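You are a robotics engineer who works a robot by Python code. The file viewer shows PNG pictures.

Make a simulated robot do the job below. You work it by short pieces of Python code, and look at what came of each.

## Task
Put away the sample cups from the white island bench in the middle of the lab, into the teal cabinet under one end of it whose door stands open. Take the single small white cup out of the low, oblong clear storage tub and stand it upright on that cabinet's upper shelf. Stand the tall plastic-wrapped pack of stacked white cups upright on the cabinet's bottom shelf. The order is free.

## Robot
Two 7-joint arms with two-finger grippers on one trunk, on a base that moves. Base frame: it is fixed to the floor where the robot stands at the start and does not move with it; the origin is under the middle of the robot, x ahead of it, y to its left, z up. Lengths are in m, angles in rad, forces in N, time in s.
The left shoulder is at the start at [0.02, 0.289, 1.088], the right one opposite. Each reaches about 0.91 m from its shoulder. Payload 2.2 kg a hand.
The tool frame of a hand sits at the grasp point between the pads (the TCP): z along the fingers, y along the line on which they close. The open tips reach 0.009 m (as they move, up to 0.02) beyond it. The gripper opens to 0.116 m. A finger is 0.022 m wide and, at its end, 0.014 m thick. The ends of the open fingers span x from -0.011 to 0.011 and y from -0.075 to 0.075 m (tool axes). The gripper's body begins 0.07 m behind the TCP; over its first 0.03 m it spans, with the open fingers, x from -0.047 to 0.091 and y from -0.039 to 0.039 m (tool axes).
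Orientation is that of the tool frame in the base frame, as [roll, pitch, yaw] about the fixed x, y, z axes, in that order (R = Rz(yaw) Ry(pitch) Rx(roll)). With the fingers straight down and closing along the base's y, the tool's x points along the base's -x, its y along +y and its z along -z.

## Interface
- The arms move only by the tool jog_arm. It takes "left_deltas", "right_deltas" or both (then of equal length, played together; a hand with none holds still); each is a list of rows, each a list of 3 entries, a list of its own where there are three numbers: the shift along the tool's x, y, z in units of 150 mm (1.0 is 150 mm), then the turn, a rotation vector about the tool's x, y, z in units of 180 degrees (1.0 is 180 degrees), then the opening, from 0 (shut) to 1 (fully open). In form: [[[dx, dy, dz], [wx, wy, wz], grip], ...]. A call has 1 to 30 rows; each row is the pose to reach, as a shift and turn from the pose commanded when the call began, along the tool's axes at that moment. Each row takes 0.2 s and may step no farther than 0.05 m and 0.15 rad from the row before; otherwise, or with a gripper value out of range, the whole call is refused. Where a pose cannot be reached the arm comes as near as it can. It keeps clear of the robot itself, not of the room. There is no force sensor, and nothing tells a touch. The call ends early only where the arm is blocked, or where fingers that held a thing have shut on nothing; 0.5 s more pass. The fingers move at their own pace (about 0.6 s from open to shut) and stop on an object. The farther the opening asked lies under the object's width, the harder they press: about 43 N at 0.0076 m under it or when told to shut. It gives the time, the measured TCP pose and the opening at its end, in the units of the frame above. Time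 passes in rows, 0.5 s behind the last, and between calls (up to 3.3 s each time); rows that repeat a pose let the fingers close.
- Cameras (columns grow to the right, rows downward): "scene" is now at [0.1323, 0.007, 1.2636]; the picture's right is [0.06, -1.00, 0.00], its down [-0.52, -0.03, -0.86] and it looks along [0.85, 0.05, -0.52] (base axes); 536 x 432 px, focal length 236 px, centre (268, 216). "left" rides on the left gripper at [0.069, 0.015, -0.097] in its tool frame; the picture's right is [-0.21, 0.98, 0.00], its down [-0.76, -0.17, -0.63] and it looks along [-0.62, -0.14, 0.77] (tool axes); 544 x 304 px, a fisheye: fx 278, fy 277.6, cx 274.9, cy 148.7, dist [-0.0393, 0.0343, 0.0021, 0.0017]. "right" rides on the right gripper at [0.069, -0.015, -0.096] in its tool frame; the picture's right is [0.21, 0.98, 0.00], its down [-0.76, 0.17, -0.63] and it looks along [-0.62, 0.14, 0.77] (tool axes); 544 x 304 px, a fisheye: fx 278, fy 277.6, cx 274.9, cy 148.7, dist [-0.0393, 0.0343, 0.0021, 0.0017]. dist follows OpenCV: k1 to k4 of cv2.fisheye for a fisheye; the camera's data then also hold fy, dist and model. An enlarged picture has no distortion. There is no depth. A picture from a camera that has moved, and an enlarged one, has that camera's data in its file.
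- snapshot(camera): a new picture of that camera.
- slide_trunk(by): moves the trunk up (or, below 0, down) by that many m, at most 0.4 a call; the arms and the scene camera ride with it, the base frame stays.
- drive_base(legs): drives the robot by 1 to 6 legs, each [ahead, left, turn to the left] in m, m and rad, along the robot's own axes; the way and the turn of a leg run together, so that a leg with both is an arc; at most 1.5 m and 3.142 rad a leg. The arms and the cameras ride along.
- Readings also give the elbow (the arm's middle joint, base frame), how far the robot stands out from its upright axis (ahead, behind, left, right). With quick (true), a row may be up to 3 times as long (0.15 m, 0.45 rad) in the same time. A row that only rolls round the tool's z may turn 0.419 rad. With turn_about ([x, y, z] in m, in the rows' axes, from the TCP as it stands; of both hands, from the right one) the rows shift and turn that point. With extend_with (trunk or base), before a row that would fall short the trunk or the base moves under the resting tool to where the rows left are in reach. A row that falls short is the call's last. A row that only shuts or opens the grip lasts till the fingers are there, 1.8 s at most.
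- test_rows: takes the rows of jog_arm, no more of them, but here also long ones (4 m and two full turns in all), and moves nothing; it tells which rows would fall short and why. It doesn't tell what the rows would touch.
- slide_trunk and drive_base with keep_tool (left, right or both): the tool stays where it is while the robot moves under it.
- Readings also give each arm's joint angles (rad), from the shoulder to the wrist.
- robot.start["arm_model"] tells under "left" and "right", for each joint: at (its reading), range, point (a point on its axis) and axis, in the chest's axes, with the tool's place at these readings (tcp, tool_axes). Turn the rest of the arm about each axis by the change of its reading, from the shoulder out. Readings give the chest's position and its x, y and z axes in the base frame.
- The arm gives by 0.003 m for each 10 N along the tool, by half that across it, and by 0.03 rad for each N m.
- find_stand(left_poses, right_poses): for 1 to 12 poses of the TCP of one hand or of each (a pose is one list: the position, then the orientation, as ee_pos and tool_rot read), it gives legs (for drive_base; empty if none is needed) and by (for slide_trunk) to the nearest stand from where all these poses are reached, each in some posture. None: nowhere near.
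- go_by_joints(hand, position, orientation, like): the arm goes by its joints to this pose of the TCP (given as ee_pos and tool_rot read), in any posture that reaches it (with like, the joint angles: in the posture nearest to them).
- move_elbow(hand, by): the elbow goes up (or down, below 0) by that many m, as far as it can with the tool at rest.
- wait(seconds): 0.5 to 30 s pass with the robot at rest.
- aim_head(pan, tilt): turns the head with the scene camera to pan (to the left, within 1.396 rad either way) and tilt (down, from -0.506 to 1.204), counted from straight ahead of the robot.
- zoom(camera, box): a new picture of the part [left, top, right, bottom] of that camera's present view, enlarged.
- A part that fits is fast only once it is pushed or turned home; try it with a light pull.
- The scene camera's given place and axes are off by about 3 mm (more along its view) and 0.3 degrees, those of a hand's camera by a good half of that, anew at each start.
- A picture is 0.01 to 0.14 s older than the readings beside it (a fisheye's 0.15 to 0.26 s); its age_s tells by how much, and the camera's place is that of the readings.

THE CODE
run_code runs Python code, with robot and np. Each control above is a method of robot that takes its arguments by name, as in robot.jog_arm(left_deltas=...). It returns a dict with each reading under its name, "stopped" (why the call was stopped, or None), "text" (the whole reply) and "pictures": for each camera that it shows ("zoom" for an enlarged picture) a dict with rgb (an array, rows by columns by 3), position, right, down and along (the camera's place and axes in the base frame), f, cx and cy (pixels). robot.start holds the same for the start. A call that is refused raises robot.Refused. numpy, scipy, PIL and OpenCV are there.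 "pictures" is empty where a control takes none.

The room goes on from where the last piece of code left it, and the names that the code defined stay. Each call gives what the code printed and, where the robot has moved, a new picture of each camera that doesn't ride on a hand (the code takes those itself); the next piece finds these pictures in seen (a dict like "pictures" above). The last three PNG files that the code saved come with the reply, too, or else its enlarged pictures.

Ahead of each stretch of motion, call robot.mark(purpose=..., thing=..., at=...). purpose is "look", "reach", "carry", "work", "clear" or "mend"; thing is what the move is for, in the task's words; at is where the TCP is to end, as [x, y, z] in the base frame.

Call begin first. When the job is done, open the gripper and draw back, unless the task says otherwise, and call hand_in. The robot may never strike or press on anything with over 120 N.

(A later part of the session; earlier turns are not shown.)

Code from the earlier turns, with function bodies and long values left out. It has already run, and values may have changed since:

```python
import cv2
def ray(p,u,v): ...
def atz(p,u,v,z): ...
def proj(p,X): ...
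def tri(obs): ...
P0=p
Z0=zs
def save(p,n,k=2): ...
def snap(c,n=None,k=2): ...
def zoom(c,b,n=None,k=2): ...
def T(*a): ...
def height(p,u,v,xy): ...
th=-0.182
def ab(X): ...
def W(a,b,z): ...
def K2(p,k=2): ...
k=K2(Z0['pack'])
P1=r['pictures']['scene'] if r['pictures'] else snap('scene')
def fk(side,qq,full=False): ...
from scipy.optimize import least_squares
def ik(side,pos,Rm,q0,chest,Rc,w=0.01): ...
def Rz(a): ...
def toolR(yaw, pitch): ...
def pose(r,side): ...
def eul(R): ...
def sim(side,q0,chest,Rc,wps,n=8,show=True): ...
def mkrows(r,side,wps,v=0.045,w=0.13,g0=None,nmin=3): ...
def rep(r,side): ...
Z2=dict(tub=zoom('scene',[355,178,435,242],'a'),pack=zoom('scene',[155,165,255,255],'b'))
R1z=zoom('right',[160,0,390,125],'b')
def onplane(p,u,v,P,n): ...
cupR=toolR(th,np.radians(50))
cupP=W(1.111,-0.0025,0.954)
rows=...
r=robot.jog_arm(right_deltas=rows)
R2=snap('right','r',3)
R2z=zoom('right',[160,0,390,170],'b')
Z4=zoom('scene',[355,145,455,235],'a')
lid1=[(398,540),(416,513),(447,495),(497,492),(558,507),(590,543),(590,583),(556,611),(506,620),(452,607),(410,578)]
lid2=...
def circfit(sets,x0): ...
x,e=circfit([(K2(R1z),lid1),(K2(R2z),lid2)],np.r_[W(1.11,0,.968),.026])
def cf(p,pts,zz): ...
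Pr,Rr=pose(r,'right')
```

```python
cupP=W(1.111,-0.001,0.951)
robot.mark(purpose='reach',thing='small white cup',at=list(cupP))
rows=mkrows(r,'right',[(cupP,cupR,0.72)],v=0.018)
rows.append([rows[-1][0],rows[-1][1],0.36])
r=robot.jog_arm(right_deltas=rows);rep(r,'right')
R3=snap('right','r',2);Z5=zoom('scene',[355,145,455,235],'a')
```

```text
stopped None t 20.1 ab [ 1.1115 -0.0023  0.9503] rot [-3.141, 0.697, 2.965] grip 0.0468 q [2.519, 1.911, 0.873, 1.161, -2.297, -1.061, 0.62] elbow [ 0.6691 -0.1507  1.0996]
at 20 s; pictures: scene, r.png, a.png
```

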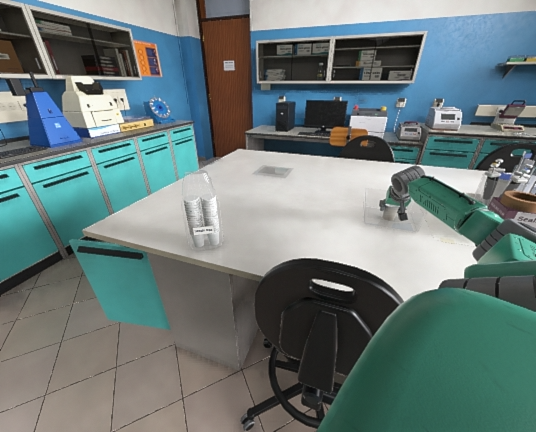

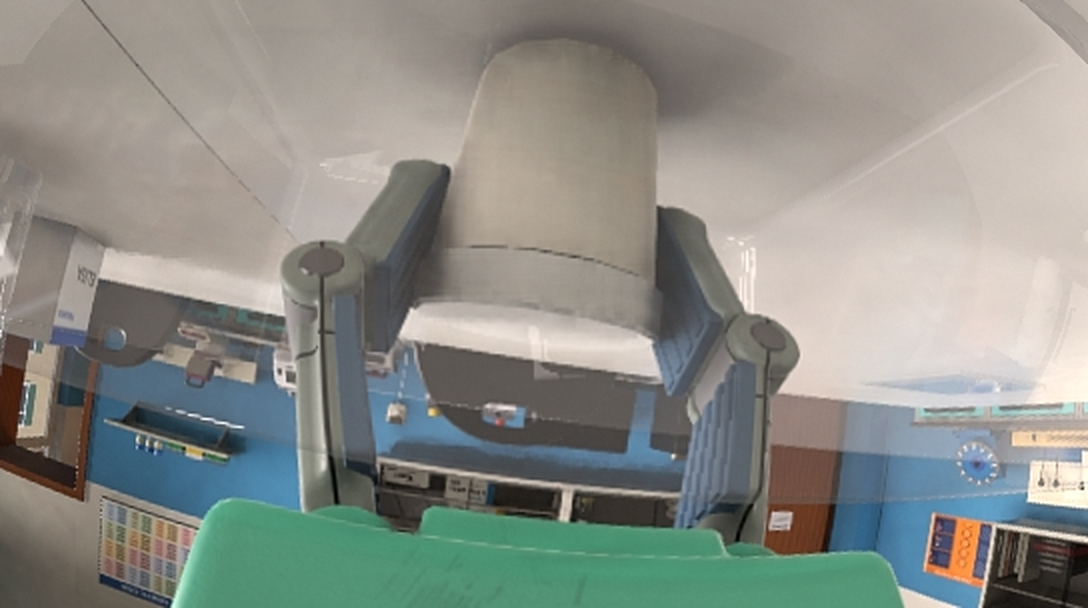

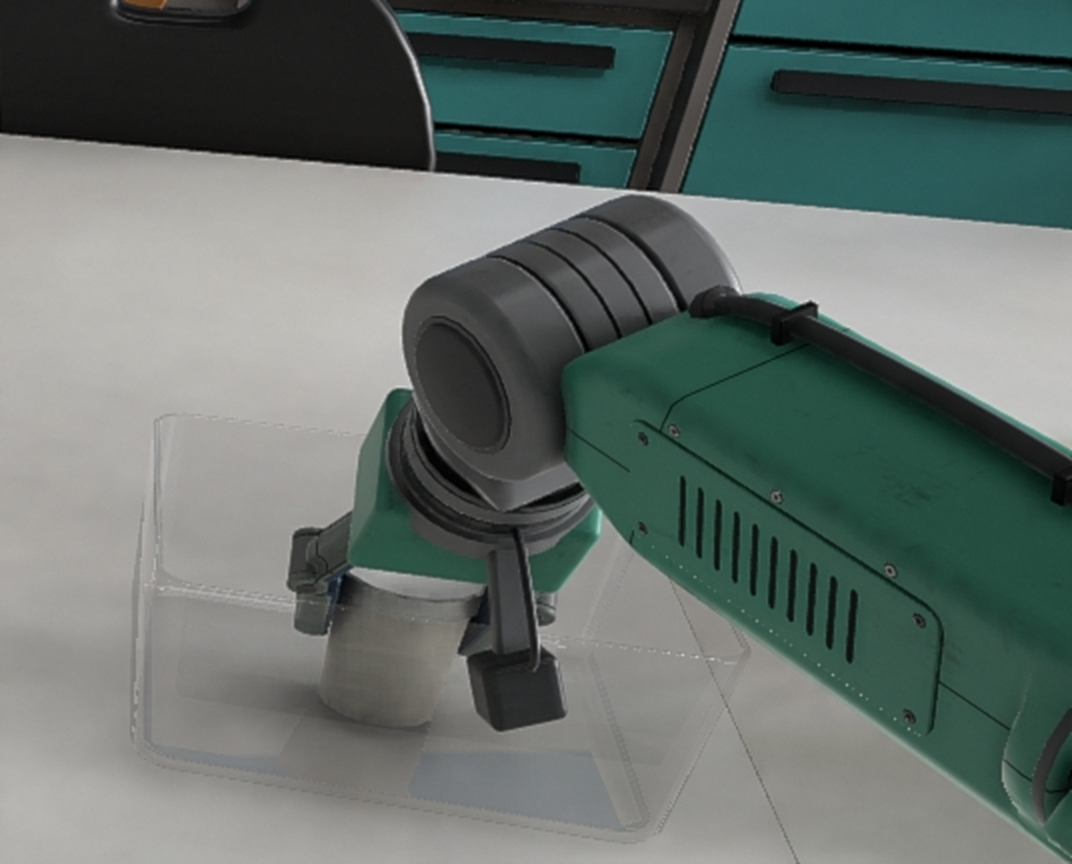

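```python
cupGraspR=pose(r,'right')[1]; cupGraspP=pose(r,'right')[0]
R3z=zoom('right',[160,0,390,200])
def rel(r,x,y,z):
    bx,by,h=r['robot x, y, heading'];return np.array([bx,by,0])+Rz(h)@np.array([x,y,z])
h=r['robot x, y, heading'][2]
carry=rel(r,0.50,-0.32,1.19)
wps=[(W(1.109,-0.002,1.07),cupR,0.35),(W(1.03,0.02,1.14),toolR(th+0.1,np.radians(50)),0.35),(W(0.78,0.27,1.19),toolR(th+0.6,np.radians(50)),0.35),(carry,toolR(h,np.radians(50)),0.35)]
print(ab(carry))
sim('right',r['right_joint angles'],np.array(r['chest position']),np.array(r['chest axes']).T,[w[:2] for w in wps])
rows=mkrows(r,'right',wps,v=0.045)
print(len(rows),robot.test_rows(right_deltas=rows)['text'])
```

```text
[0.562  0.4537 1.19  ]
  q [ 2.52  1.83  1.12  1.19 -2.32 -1.32  0.53] err 0.000 sh [0.36 0.01 1.19] el [ 0.69 -0.14  1.12] wr [ 0.98 -0.    1.23]
  q [ 2.54  1.91  1.32  1.54 -2.34 -1.62  0.5 ] err 0.000 sh [0.36 0.01 1.19] el [ 0.68 -0.16  1.11] wr [0.9  0.01 1.3 ]
  q [ 2.53  1.6   1.15  2.14 -1.94 -1.71  1.01] err 0.000 sh [0.36 0.01 1.19] el [ 0.71 -0.1   1.19] wr [0.67 0.19 1.35]
  q [ 2.34  1.04  1.18  2.16 -1.73 -1.28  1.13] err 0.000 sh [0.36 0.01 1.19] el [0.7  0.05 1.32] wr [0.51 0.33 1.35]
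21 every row is in reach
at 20 s; pictures: scene, 041_zoom.png
```

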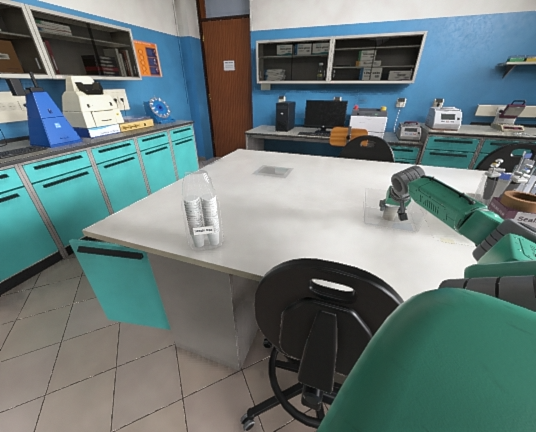

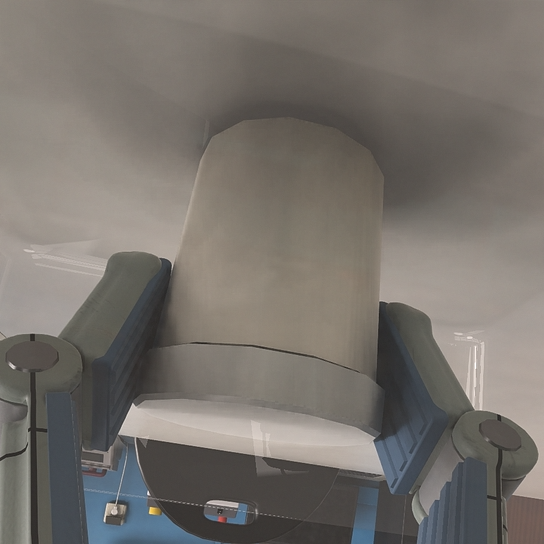

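```python
robot.mark(purpose='carry',thing='small white cup',at=list(carry))
r=robot.jog_arm(right_deltas=rows);rep(r,'right');print(r['stands out'])
R4z=zoom('right',[160,0,390,200],'r',1)
# pack geometry from the two scene views
a1=T((Z0['pack'],370,328,2),(Z2['pack'],420,318,2));a2=T((Z0['pack'],528,316,2),(Z2['pack'],582,305,2));print(ab(a1[0]),a1[1],ab(a2[0]),a2[1])
k2=K2(Z2['pack']);s1=atz(k2,420,318,1.071);s2=atz(k2,582,305,1.071);d=ab(s2-s1);print(ab(s1),ab(s2),np.arctan2(d[1],d[0]))
l1=atz(k2,436,602,.997);l2=atz(k2,629,584,.997);d=ab(l2-l1);print(ab(l1),ab(l2),np.arctan2(d[1],d[0]))
l1=atz(k,412,594,.997);l2=atz(k,598,575,.997);d=ab(l2-l1);print(ab(l1),ab(l2),np.arctan2(d[1],d[0]))
yawP=th-0.96;packR=toolR(yawP,np.radians(20));u_=np.array([np.cos(yawP),np.sin(yawP),0]);packP=W(0.718,0.614,1.025)
for (a0,b0,psi) in [(0.17,0.85,-0.45),(0.1,0.95,-0.45),(0.1,1.0,-0.7),(0.1,0.8,-0.2)]:
    print(a0,b0,psi,'left tcp',ab(W(a0,b0,0)+Rz(th+psi)@[.517,.337,1.3]),'cup',ab(W(a0,b0,0)+Rz(th+psi)@[.5,-.32,1.19]))
    sim('left',r['left_joint angles'],W(a0,b0,1.188),Rz(th+psi),[(packP-0.13*u_+[0,0,.03],packR),(packP,packR),(packP+[0,0,.08],packR)],n=12)
```

```text
stopped None t 24.9 ab [0.5609 0.4548 1.1902] rot [-3.141, 0.698, -2.123] grip 0.0468 q [2.358, 1.063, 1.169, 2.168, -1.726, -1.276, 1.117] elbow [0.6932 0.0462 1.3207]
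[0.564, 0.3, 0.41, 0.67]
[0.7081 0.6046 1.075 ] [array([ 0.2, -0. ]), array([-0.3,  0.1])] [0.7346 0.563  1.0748] [array([0. , 0.1]), array([-0.1, -0. ])]
[0.7155 0.6104 1.071 ] [0.742  0.5682 1.071 ] -1.0106908005945898
[0.6709 0.5857 0.997 ] [0.7013 0.5352 0.997 ] -1.0298943485625247
[0.6663 0.5799 0.997 ] [0.6967 0.5295 0.997 ] -1.0278656350198365
0.17 0.85 -0.45 left tcp [0.7821 0.9286 1.3   ] cup [0.481  0.3444 1.19  ]
  q [ 2.51 -0.22  0.26  2.38 -0.19  1.13  0.04] err 0.000 sh [0.31 1.1  1.19] el [0.48 0.92 1.46] wr [0.53 0.88 1.13]
  q [ 2.31 -0.29  0.26  1.93 -0.15  0.88  0.06] err 0.000 sh [0.31 1.1  1.19] el [0.51 0.88 1.4 ] wr [0.61 0.77 1.1 ]
  q [ 2.5  -0.24  0.31  1.96 -0.18  0.72  0.09] err 0.000 sh [0.31 1.1  1.19] el [0.48 0.91 1.45] wr [0.61 0.77 1.18]
0.1 0.95 -0.45 left tcp [0.7121 1.0286 1.3   ] cup [0.411  0.4444 1.19  ]
  q [ 2.34 -0.12  0.38  1.97 -0.11  0.82 -0.16] err 0.000 sh [0.24 1.2  1.19] el [0.47 1.03 1.42] wr [0.53 0.88 1.13]
  q [ 2.08 -0.23  0.37  1.43 -0.1   0.55 -0.15] err 0.000 sh [0.24 1.2  1.19] el [0.49 0.98 1.34] wr [0.61 0.77 1.1 ]
  q [ 2.24 -0.21  0.4   1.46 -0.08  0.43 -0.14] err 0.000 sh [0.24 1.2  1.19] el [0.47 1.   1.39] wr [0.61 0.77 1.18]
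0.1 1.0 -0.7 left tcp [0.7125 0.9247 1.3   ] cup [0.2763 0.4331 1.19  ]
  q [ 2.4  -0.14  0.21  2.08 -0.    0.91 -0.04] err 0.000 sh [0.3  1.21 1.19] el [0.46 1.   1.44] wr [0.53 0.88 1.13]
  q [ 2.15 -0.18  0.17  1.56  0.    0.64 -0.05] err 0.000 sh [0.3  1.21 1.19] el [0.49 0.95 1.36] wr [0.61 0.77 1.1 ]
  q [ 2.31 -0.16  0.2   1.6   0.01  0.51 -0.05] err 0.000 sh [0.3  1.21 1.19] el [0.47 0.98 1.41] wr [0.61 0.77 1.18]
0.1 0.8 -0.2 left tcp [0.6736 1.0276 1.3   ] cup [0.5265 0.387  1.19  ]
  q [ 2.25  0.21  0.53  2.06 -0.39  0.71 -0.4 ] err 0.000 sh [0.17 1.08 1.19] el [0.48 1.08 1.39] wr [0.53 0.88 1.13]
  q [ 2.03 -0.    0.61  1.58 -0.37  0.52 -0.35] err 0.000 sh [0.17 1.08 1.19] el [0.5  0.99 1.33] wr [0.61 0.77 1.1 ]
  q [ 2.2   0.02  0.64  1.62 -0.31  0.41 -0.32] err 0.000 sh [0.17 1.08 1.19] el [0.47 1.01 1.38] wr [0.61 0.77 1.18]
at 25 s; pictures: scene, r.png
```

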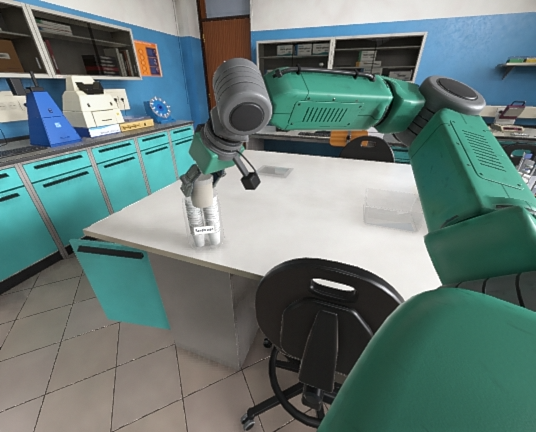

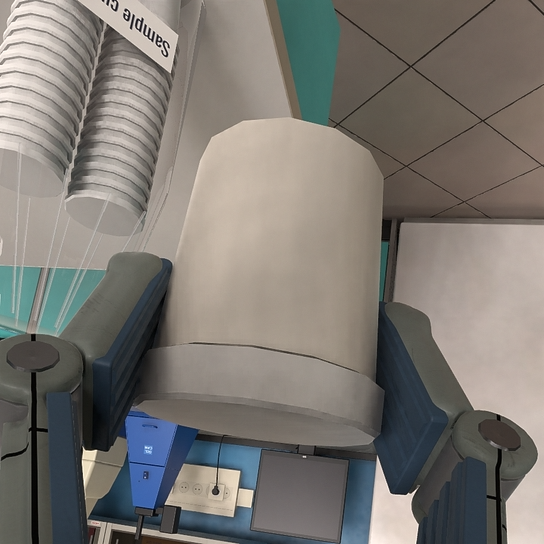

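```python
X,e=T((Z0['pack'],370,328,2),(Z2['pack'],420,318,2),(R4z,104,215,1));print(ab(X),e)
def base_ab(r):
    bx,by,h=r['robot x, y, heading'];q=ab(np.array([bx,by,0]));return np.array([q[0],q[1],(h-th+np.pi)%(2*np.pi)-np.pi])
def R2d(a): return np.array([[np.cos(a),-np.sin(a)],[np.sin(a),np.cos(a)]])
def leg(c,g):
    t=g[2]-c[2];d=R2d(-c[2]-t/2)@(np.array(g[:2])-np.array(c[:2]))/np.sinc(t/2/np.pi);return [float(d[0]),float(d[1]),float(t)]
def along_leg(c,l,u):
    t=l[2]*u;d=R2d(c[2]+t/2)@np.array(l[:2])*u*np.sinc(t/2/np.pi);return np.array([c[0]+d[0],c[1]+d[1],c[2]+t])
c0=base_ab(r);g=(0.1,1.0,-0.7);l=leg(c0,g);print(c0,l)
for u in np.linspace(0,1,9):
    c=along_leg(c0,l,u);cu=c[:2]+R2d(c[2])@[.5,-.32];cs=np.array([c[:2]+R2d(c[2])@[i*.31,j*.26] for i in(-1,1) for j in (-1,1)])
    print(c.round(2),'cup',cu.round(2),'base a range',cs[:,0].min().round(2),cs[:,0].max().round(2))
print('if straight reading:',c0[:2]+R2d(c0[2])@l[:2])
L1=snap('left','l',2)
```

```text
[0.711  0.6059 1.0726] [array([2.7, 2.2]), array([1.3, 1.4]), array([1.9, 5.5])]
[0.0823 0.1041 1.199 ] [0.27832386887682364, 1.008645068167044, -1.8989999999999998]
[0.08 0.1  1.2 ] cup [0.56 0.45] base a range -0.27 0.44
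[-0.01  0.19  0.96] cup [0.54 0.42] base a range -0.4 0.38
[-0.08  0.3   0.72] cup [0.5 0.4] base a range -0.49 0.32
[-0.13  0.43  0.49] cup [0.47 0.38] base a range -0.52 0.27
[-0.14  0.56  0.25] cup [0.42 0.37] base a range -0.5 0.23
[-0.12  0.69  0.01] cup [0.38 0.37] base a range -0.43 0.19
[-0.07  0.81 -0.23] cup [0.34 0.38] base a range -0.43 0.29
[ 0.    0.91 -0.46] cup [0.31 0.4 ] base a range -0.39 0.4
[ 0.1  1.  -0.7] cup [0.28 0.43] base a range -0.3 0.5
if straight reading: [-0.7563  0.7299]
at 25 s; pictures: l.png
```

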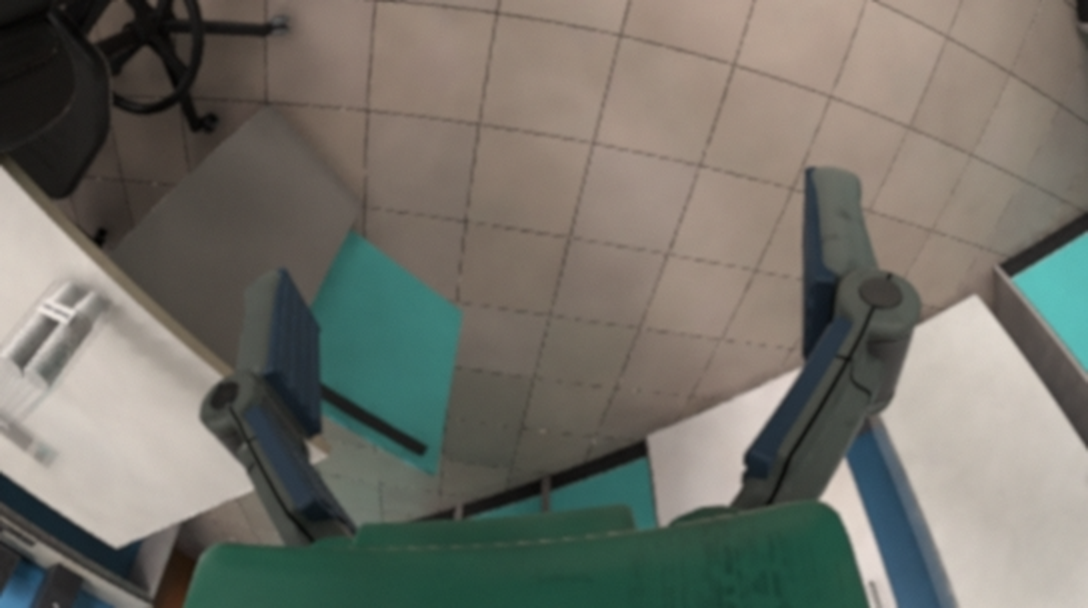

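```python
robot.mark(purpose='reach',thing='plastic-wrapped pack of stacked white cups',at=list(packP))
r=robot.aim_head(pan=0.1,tilt=0.6)
r=robot.drive_base(legs=[l]);print(r['stopped'],base_ab(r));rep(r,'left')
P5=snap('scene','a',2)
```

```text
None [ 0.0971  0.9919 -0.7   ]
stopped None t 32.2 ab [0.709  0.9176 1.2976] rot [3.141, -0.003, 2.263] grip 0.1145 q [2.786, 0.082, -0.026, 1.332, -0.068, -1.45, -0.045] elbow [0.4375 1.1256 1.5181]
at 32 s; pictures: scene, a.png
```

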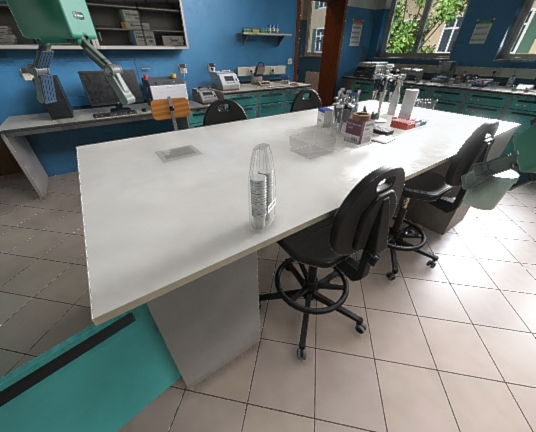

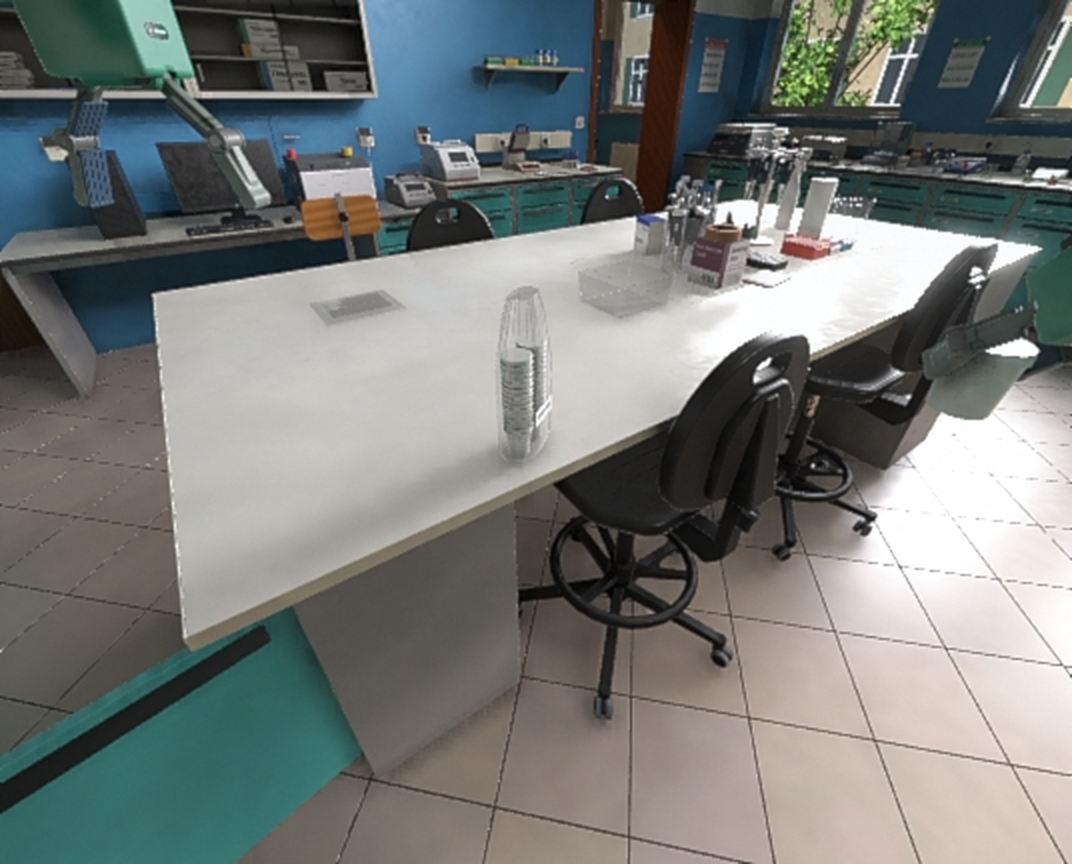

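```python
Z6=zoom('scene',[205,138,325,238],'a')
L2=snap('left','l',2)
print(proj(K2(Z6),W(0.711,0.606,1.0726)),proj(K2(L2),W(0.711,0.606,1.0726)))
print('corner',ab(T((P5,184,638,2),(P1,1196,418,3),(P0,48,581,3))[0]))
```

```text
[462.9613 348.0604] [331.5193 351.2658]
corner [0.6371 1.058  0.9055]
at 32 s; pictures: a.png, l.png
```

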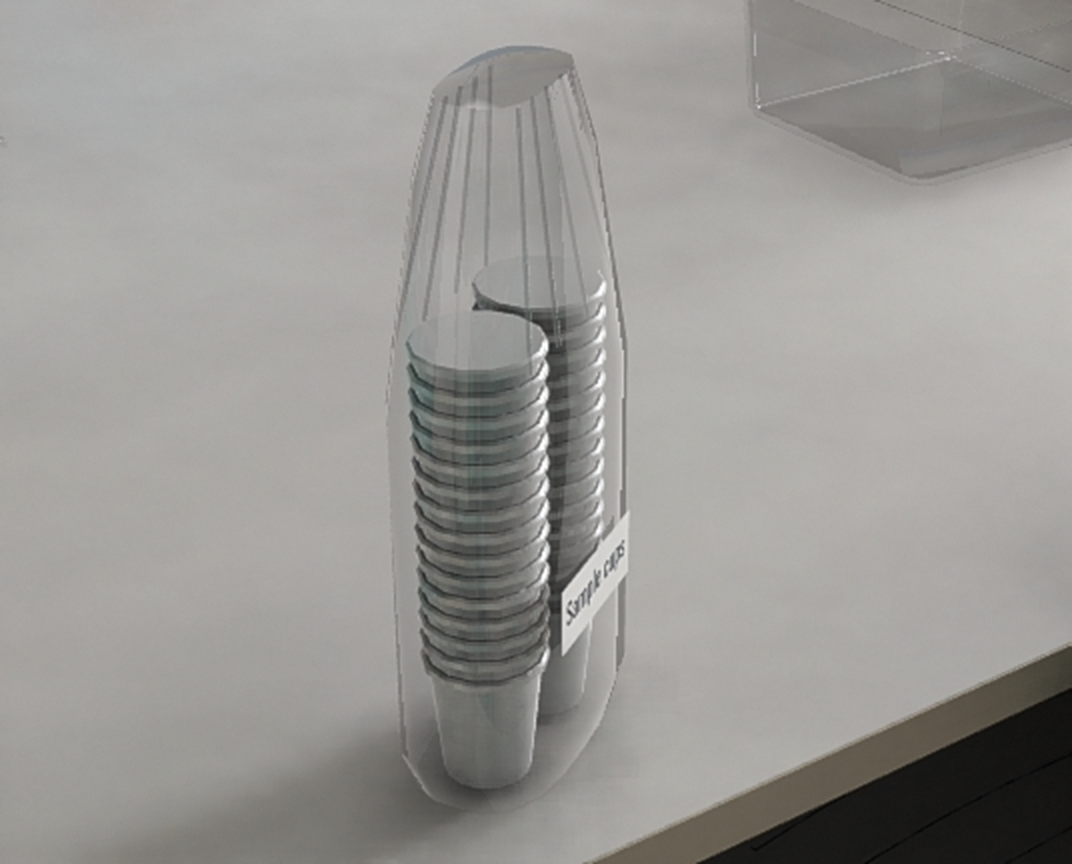

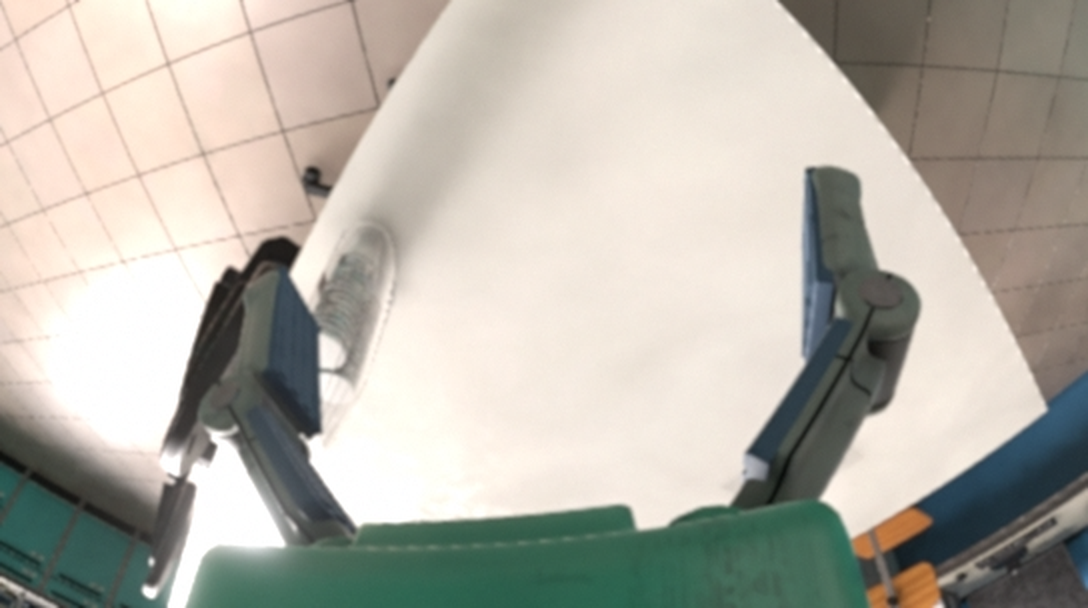

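```python
a1=T((Z0['pack'],370,328,2),(Z2['pack'],420,318,2),(Z6,477,340,2));a2=T((Z0['pack'],528,316,2),(Z2['pack'],582,305,2),(Z6,539,282,2));print(ab(a1[0]),a1[1],ab(a2[0]),a2[1])
l1=T((Z2['pack'],436,602,2),(Z6,563,592,2));l2=T((Z2['pack'],629,584,2),(Z6,630,512,2));print(ab(l1[0]),ab(l2[0]))
d=ab(a2[0]-a1[0]);print(np.arctan2(d[1],d[0]));d=ab(l2[0]-l1[0]);print(np.arctan2(d[1],d[0]))
print('top',ab(T((Z2['pack'],466,71,2),(Z6,503,76,2))[0]),'bottom',ab(T((Z2['pack'],490,762,2),(Z6,487,760,2))[0]))
packC=(a1[0]+a2[0])/2
yawP=th-1.03;packR=toolR(yawP,np.radians(20));u_=np.array([np.cos(yawP),np.sin(yawP),0])
packP=packC-0.017*u_;packP[2]=1.025
prep=packP-0.15*u_+[0,0,.05];print(ab(packP),ab(prep))
rows=mkrows(r,'left',[(prep,toolR(yawP,np.radians(32)),1.0)],w=0.11)
print(len(rows),robot.test_rows(left_deltas=rows)['text'])
sim('left',r['left_joint angles'],np.array(r['chest position']),np.array(r['chest axes']).T,[(prep,toolR(yawP,np.radians(32))),(packP,packR)])
```

```text
[0.7068 0.6032 1.0758] [array([-0. , -0.6]), array([ 0., -0.]), array([0.1, 0.7])] [0.7332 0.5618 1.0757] [array([-0.2, -0.5]), array([ 0.1, -0.1]), array([0. , 0.6])]
[0.677  0.5907 0.9926] [0.7086 0.5402 0.9918]
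-1.0014276753919302
-1.0105733963031074
top [0.7202 0.5831 1.1534] bottom [0.7065 0.6038 0.9088]
[0.7112 0.5971 1.025 ] [0.634  0.7257 1.075 ]
11 every row is in reach
  q [ 2.54 -0.02  0.25  2.09 -0.07  0.55 -0.1 ] err 0.000 sh [0.3  1.2  1.19] el [0.46 1.04 1.47] wr [0.54 0.88 1.19]
  q [ 2.13 -0.11  0.25  1.55 -0.09  0.62 -0.1 ] err 0.000 sh [0.3  1.2  1.19] el [0.51 0.96 1.36] wr [0.61 0.76 1.1 ]
at 32 s; pictures: scene
```

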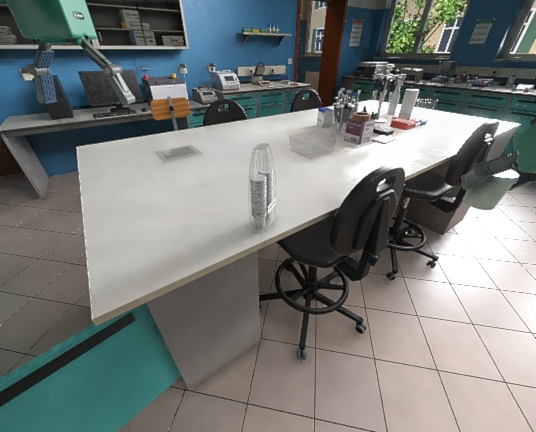

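```python
yawP=th-1.005;packR=toolR(yawP,np.radians(20));u_=np.array([np.cos(yawP),np.sin(yawP),0])
packP=packC-0.017*u_;packP[2]=1.025
prep=packP-0.15*u_+[0,0,.05]
robot.mark(purpose='reach',thing='plastic-wrapped pack of stacked white cups',at=list(packP))
rows=mkrows(r,'left',[(prep,toolR(yawP,np.radians(32)),1.0)],w=0.11)
r=robot.jog_arm(left_deltas=rows);rep(r,'left')
L3=snap('left','l',2);L3z=zoom('left',[140,0,410,200],'b')
print(proj(K2(L3z),a1[0]),proj(K2(L3z),W(.7202,.5831,1.1534)))
```

```text
stopped None t 35.4 ab [0.6298 0.7256 1.0769] rot [3.136, 1.011, 1.95] grip 0.1145 q [2.567, -0.072, 0.243, 2.112, -0.03, 0.557, -0.072] elbow [0.4472 1.0341 1.474 ]
[595.5077 663.8004] [643.8195 895.7057]
at 35 s; pictures: scene, l.png, b.png
```

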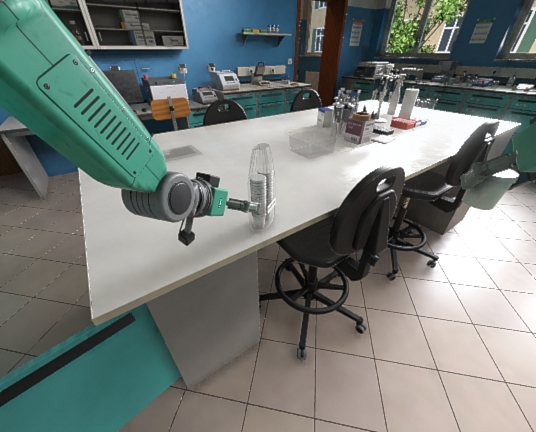

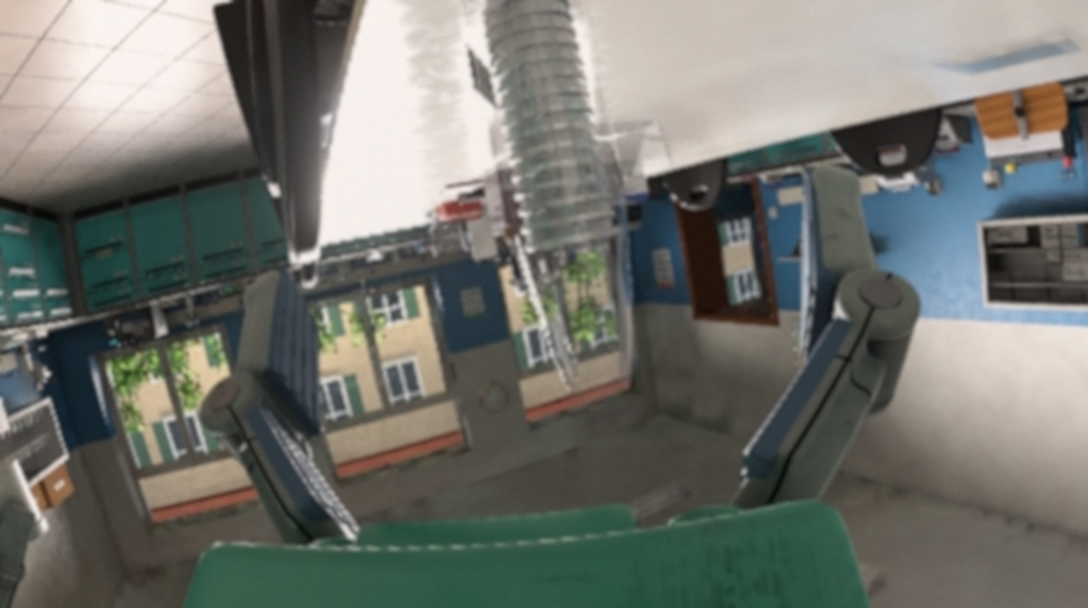

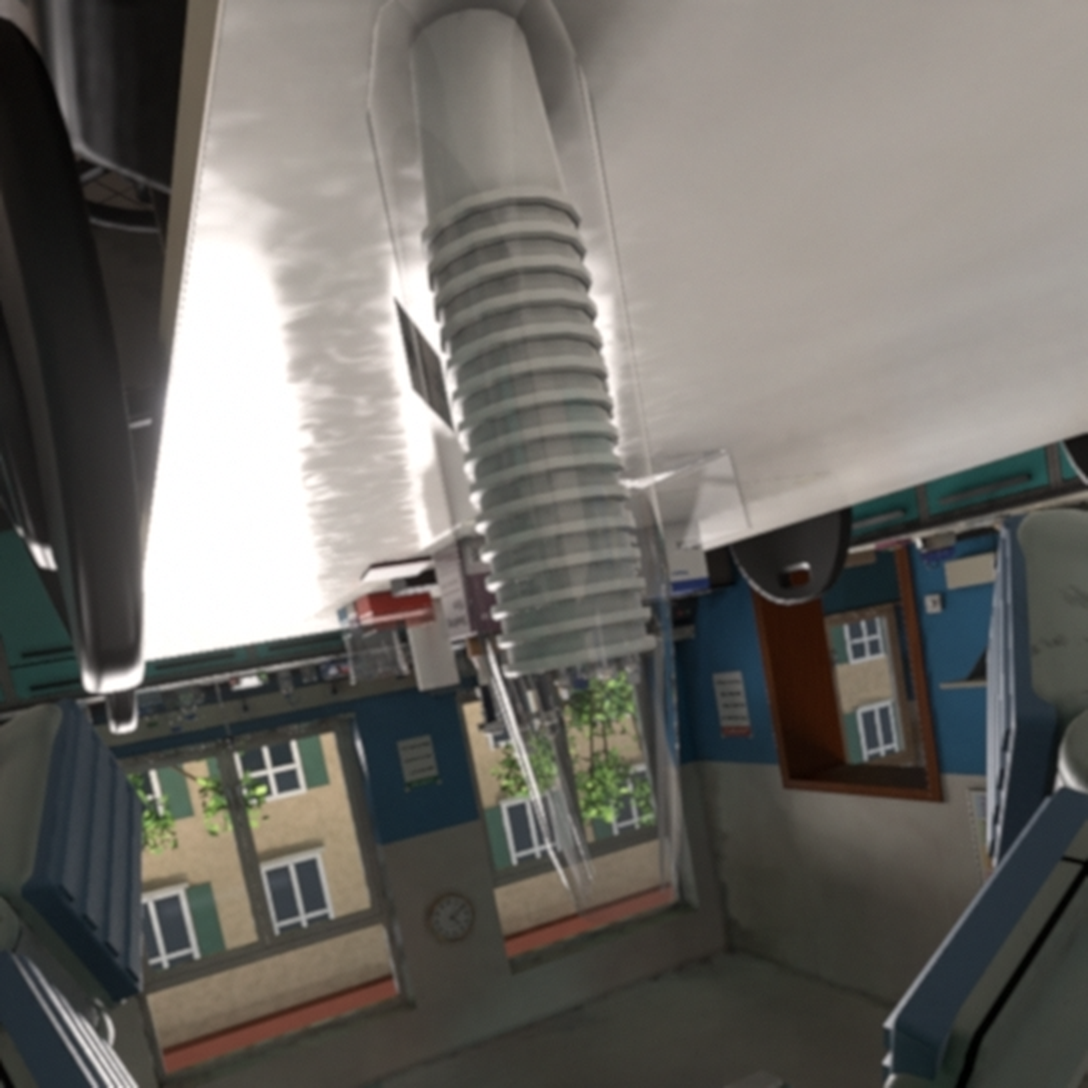

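```python
packP=packP-0.003*packR[:,1]
robot.mark(purpose='reach',thing='plastic-wrapped pack of stacked white cups',at=list(packP))
rows=mkrows(r,'left',[(packP-0.05*u_+[0,0,.008],toolR(yawP,np.radians(22)),1.0),(packP,packR,0.85)],v=0.03)
rows.append([rows[-1][0],rows[-1][1],0.38])
r=robot.jog_arm(left_deltas=rows);rep(r,'left')
L4=snap('left','l',2);Z7=zoom('scene',[205,138,325,238],'a')
```

```text
stopped None t 38.2 ab [0.7101 0.5967 1.0235] rot [-3.133, 1.22, 1.963] grip 0.0541 q [2.157, -0.152, 0.22, 1.569, -0.04, 0.639, -0.079] elbow [0.5014 0.9517 1.3611]
at 38 s; pictures: scene, l.png, a.png
```

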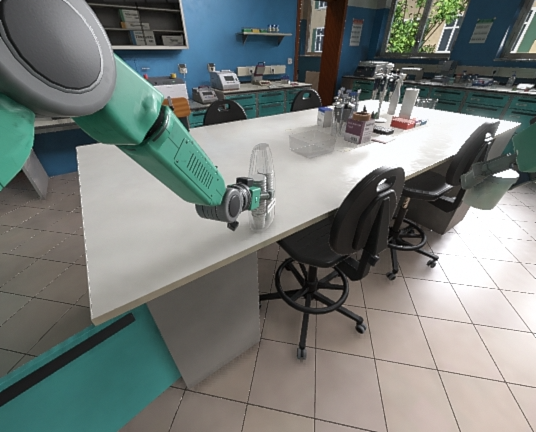

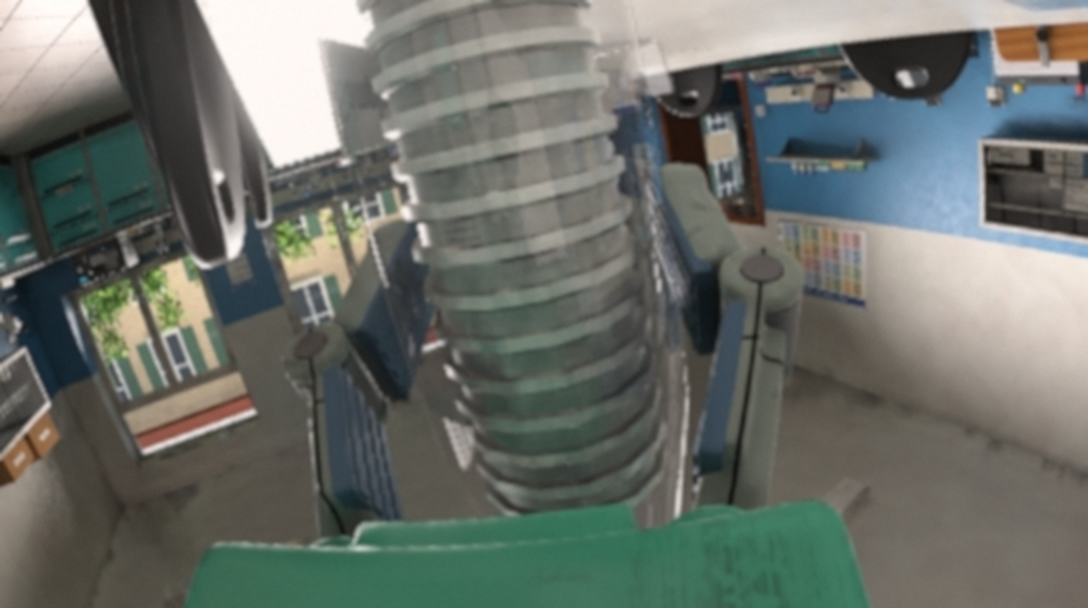

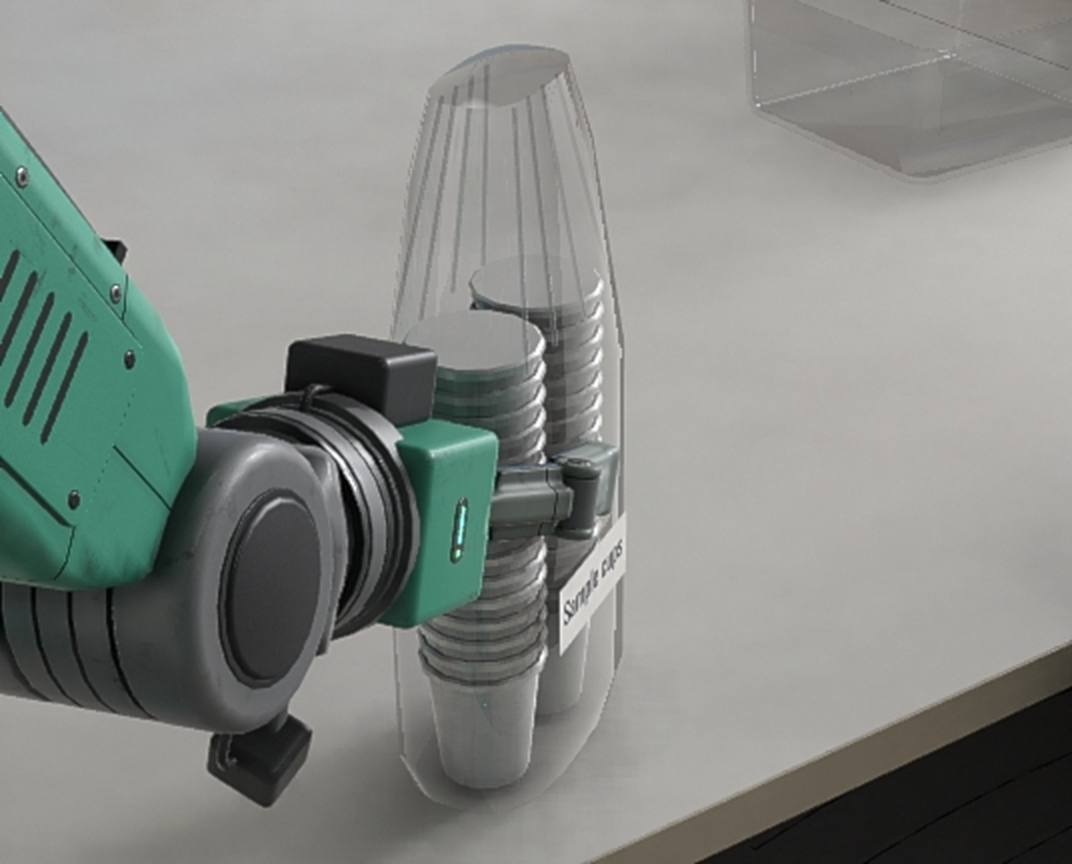

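```python
packGraspP,packGraspR=pose(r,'left')
h=r['robot x, y, heading'][2]
def packRot(yaw): return Rz(yaw-(1.963-np.pi-0.008))@packGraspR
def cupRot(yaw): return Rz(yaw-(2.965-np.pi))@cupGraspR
carryL=rel(r,0.56,0.20,1.10)
robot.mark(purpose='carry',thing='plastic-wrapped pack of stacked white cups',at=list(carryL))
rows=mkrows(r,'left',[(packGraspP+[0,0,.045],packGraspR,0.38),(carryL,packRot(h-0.2),0.38)],v=0.035)
r=robot.jog_arm(left_deltas=rows);rep(r,'left')
L5=snap('left','l',2)
def clear(c,pt):
    q=np.abs(R2d(-c[2])@(np.array(pt)-c[:2]))-[.31,.26];return np.linalg.norm(np.maximum(q,0))
c0=base_ab(r);g1_=np.array((0.42,1.82,-1.50));g2_=np.array((1.10,1.83,-1.571));legs=[leg(c0,g1_),leg(g1_,g2_)];print(legs)
for c_,l in zip((c0,g1_),legs):
    for u in np.linspace(0,1,6):
        c=along_leg(c_,l,u);print(c.round(2),'door',round(clear(c,(0.71,1.39)),3),'pack',(c[:2]+R2d(c[2])@[.56,.2]).round(2))
```

```text
stopped None t 40.4 ab [0.6529 0.7842 1.1006] rot [-3.135, 1.221, 2.061] grip 0.0541 q [2.594, -0.003, 0.164, 2.281, -0.044, 0.902, -0.07] elbow [0.4583 1.0558 1.4828]
[[-0.6075814638578924, 0.681331626345825, -0.7999999999999998], [0.01400568899594257, 0.68007218601972, -0.07099999999999995]]
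[ 0.1   0.99 -0.7 ] door 0.439 pack [0.65 0.78]
[ 0.11  1.17 -0.86] door 0.338 pack [0.62 0.88]
[ 0.14  1.35 -1.02] door 0.241 pack [0.61 0.98]
[ 0.21  1.52 -1.18] door 0.151 pack [0.61 1.08]
[ 0.3   1.68 -1.34] door 0.095 pack [0.63 1.18]
[ 0.42  1.82 -1.5 ] door 0.139 pack [0.66 1.28]
[ 0.42  1.82 -1.5 ] door 0.139 pack [0.66 1.28]
[ 0.56  1.83 -1.51] door 0.134 pack [0.79 1.28]
[ 0.69  1.83 -1.53] door 0.13 pack [0.92 1.28]
[ 0.83  1.83 -1.54] door 0.128 pack [1.04 1.28]
[ 0.96  1.83 -1.56] door 0.128 pack [1.17 1.27]
[ 1.1   1.83 -1.57] door 0.184 pack [1.3  1.27]
at 40 s; pictures: scene, l.png
```

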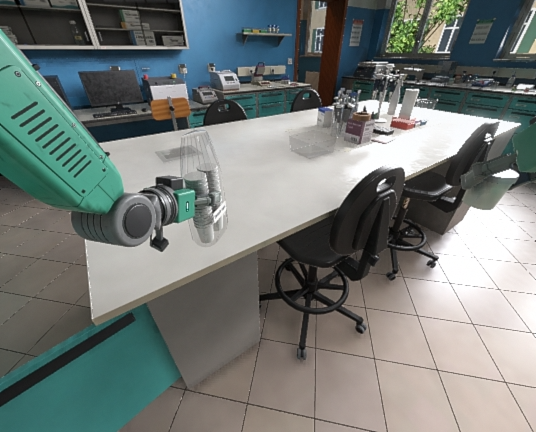

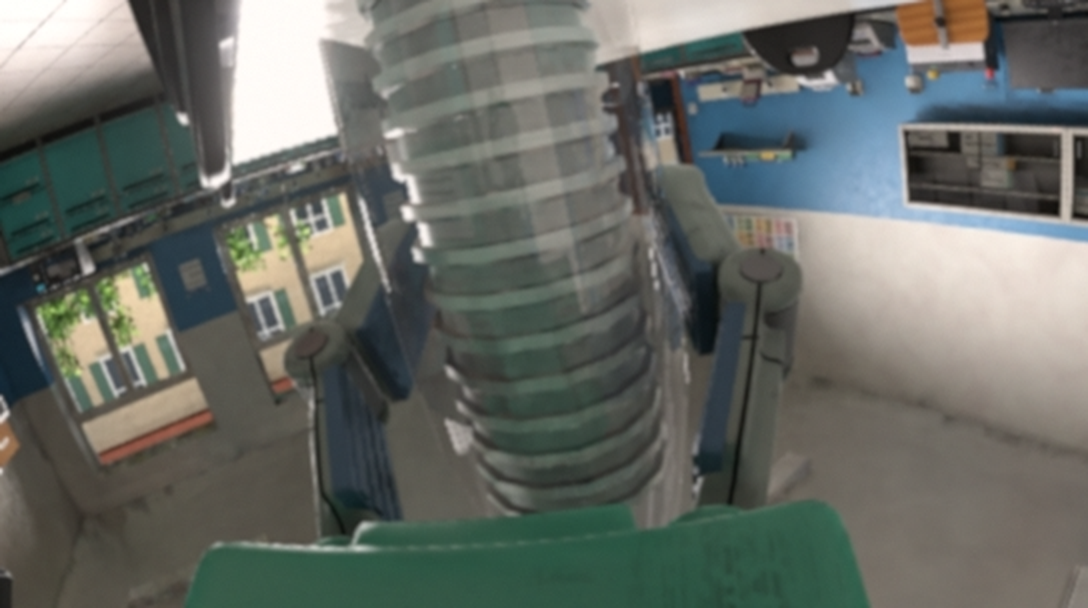

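```python
g1_=np.array((0.33,1.88,-1.50));g2_=np.array((1.10,1.85,-1.571));legs=[leg(c0,g1_),leg(g1_,g2_)]
print(min(clear(along_leg(c_,l,u),(0.71,1.39)) for c_,l in zip((c0,g1_),legs) for u in np.linspace(0,1,20)))
robot.mark(purpose='carry',thing='small white cup and pack of stacked cups',at=list(W(1.30,1.29,1.10)))
r=robot.drive_base(legs=legs);print(r['stopped'],base_ab(r));rep(r,'left');rep(r,'right')
P8=snap('scene','a',3)
```

```text
0.1559913092651866
None [ 1.0773  1.8611 -1.557 ]
stopped None t 49.3 ab [1.28   1.3013 1.1012] rot [-3.141, 1.219, 1.193] grip 0.0541 q [2.594, -0.007, 0.166, 2.279, -0.04, 0.901, -0.07] elbow [1.3644 1.6286 1.4811]
stopped None t 49.3 ab [0.7662 1.3534 1.1907] rot [3.139, 0.7, 1.401] grip 0.0468 q [2.356, 1.063, 1.168, 2.168, -1.728, -1.276, 1.117] elbow [0.4874 1.6823 1.3217]
at 49 s; pictures: scene, a.png
```

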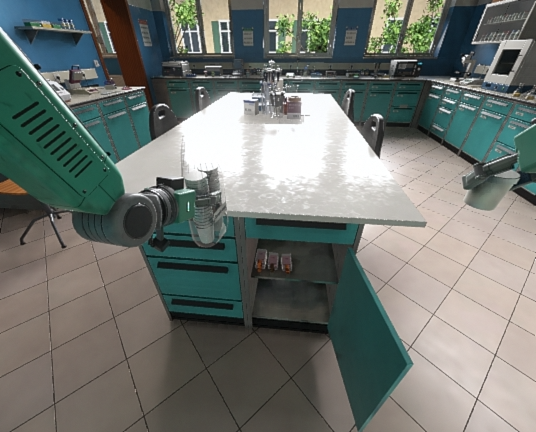

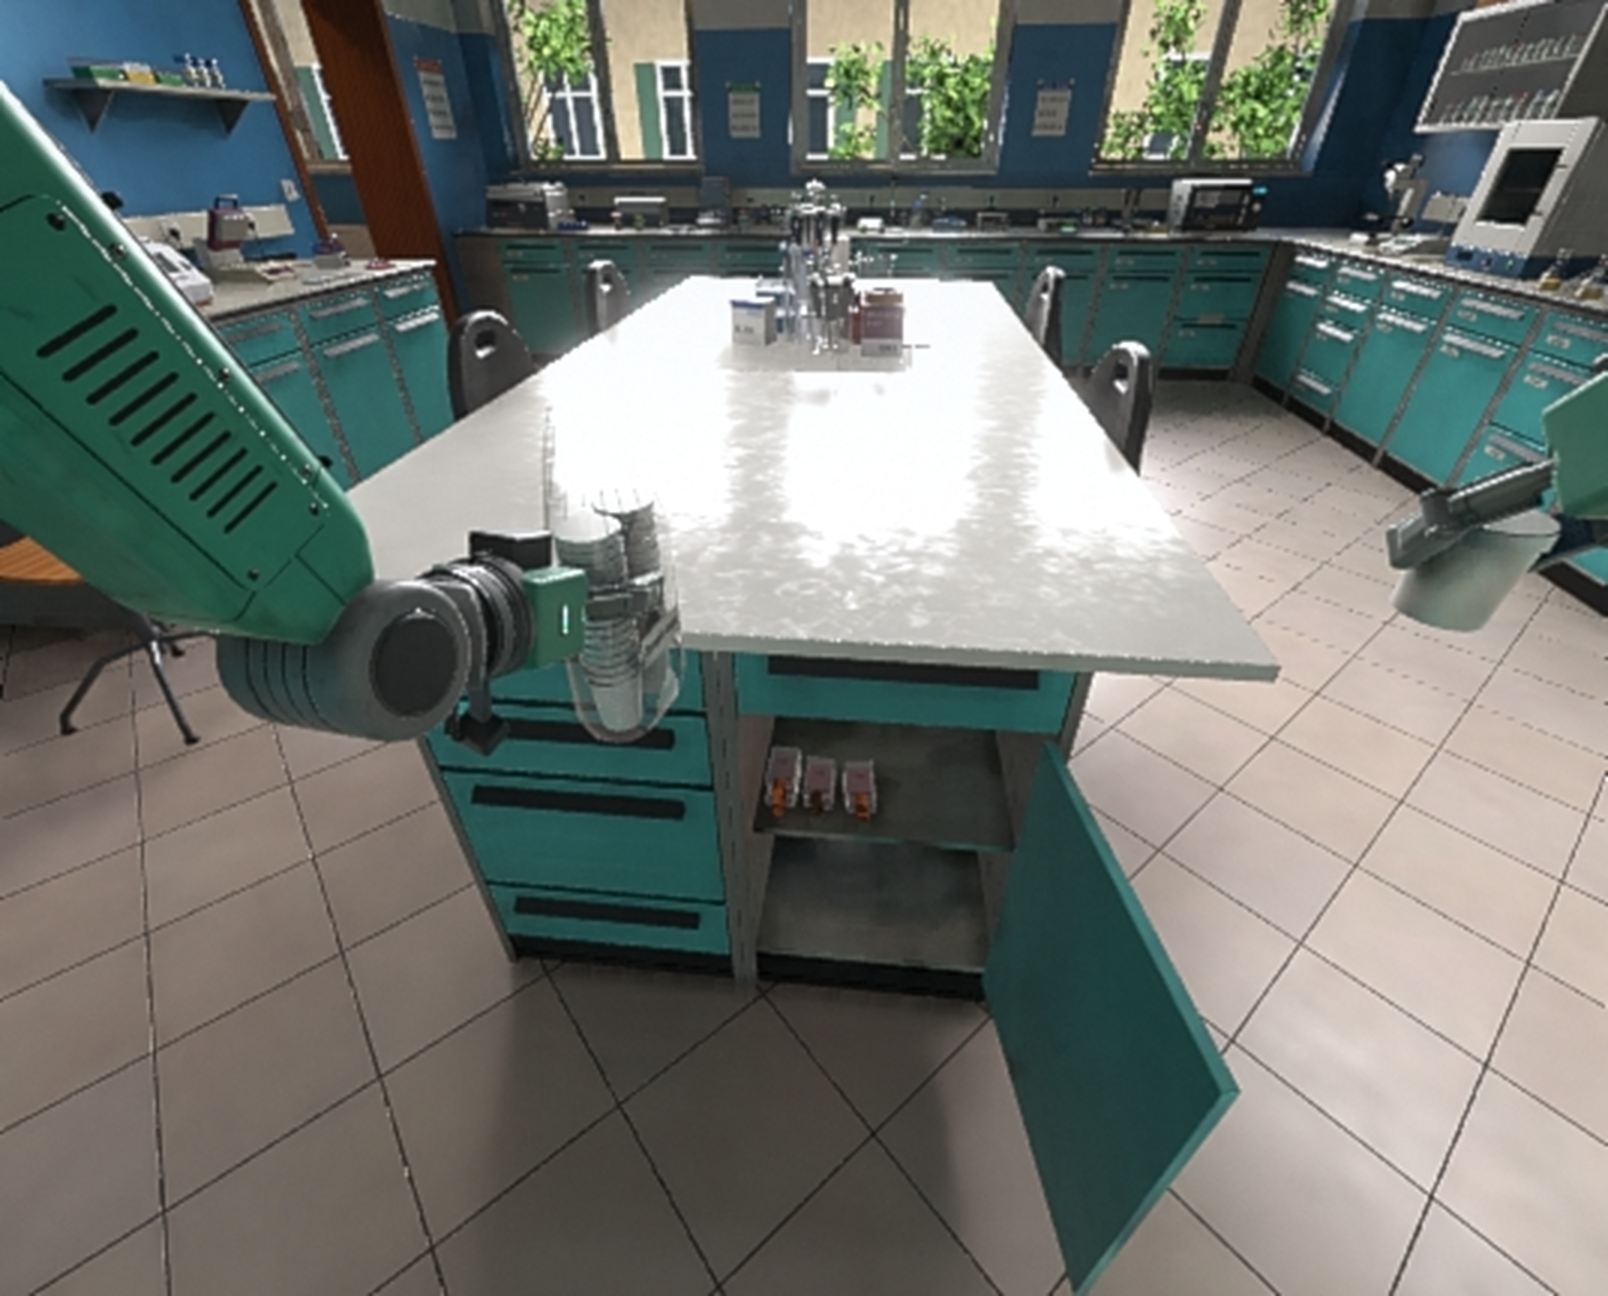

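```python
Z8=zoom('scene',[225,210,375,340],'a')
Z8u=zoom('scene',[240,230,345,295])
robot.mark(purpose='carry',thing='small white cup and pack of stacked cups',at=list(W(1.28,1.30,0.78)))
r=robot.slide_trunk(by=-0.325);print(r['stopped'],r['trunk travel left (down, up)'],r['chest position'],r['stands out']);rep(r,'left');rep(r,'right')
P9=snap('scene')
print(proj(P9,W(1.3,1.0,0.8)),proj(P9,W(0.8,1.0,0.0)),proj(P9,W(0.8,1.0,0.8)))
Z9=zoom('scene',[215,140,385,300],'b')
```

```text
None [-0.006, 0.484] [1.3979, 1.6316, 0.8619] [0.592, 0.31, 0.345, 0.669]
stopped None t 53.6 ab [1.2822 1.3026 0.7757] rot [-3.137, 1.222, 1.196] grip 0.0541 q [2.595, -0.007, 0.164, 2.278, -0.044, 0.899, -0.066] elbow [1.3656 1.6263 1.1587]
stopped None t 53.6 ab [0.7666 1.3541 0.8659] rot [-3.141, 0.702, 1.403] grip 0.0468 q [2.356, 1.059, 1.169, 2.164, -1.726, -1.276, 1.117] elbow [0.4907 1.681  0.9994]
[227.1608 141.6628] [343.1748 308.1009] [391.3433 146.9994]
at 54 s; pictures: scene, a.png, b.png
```

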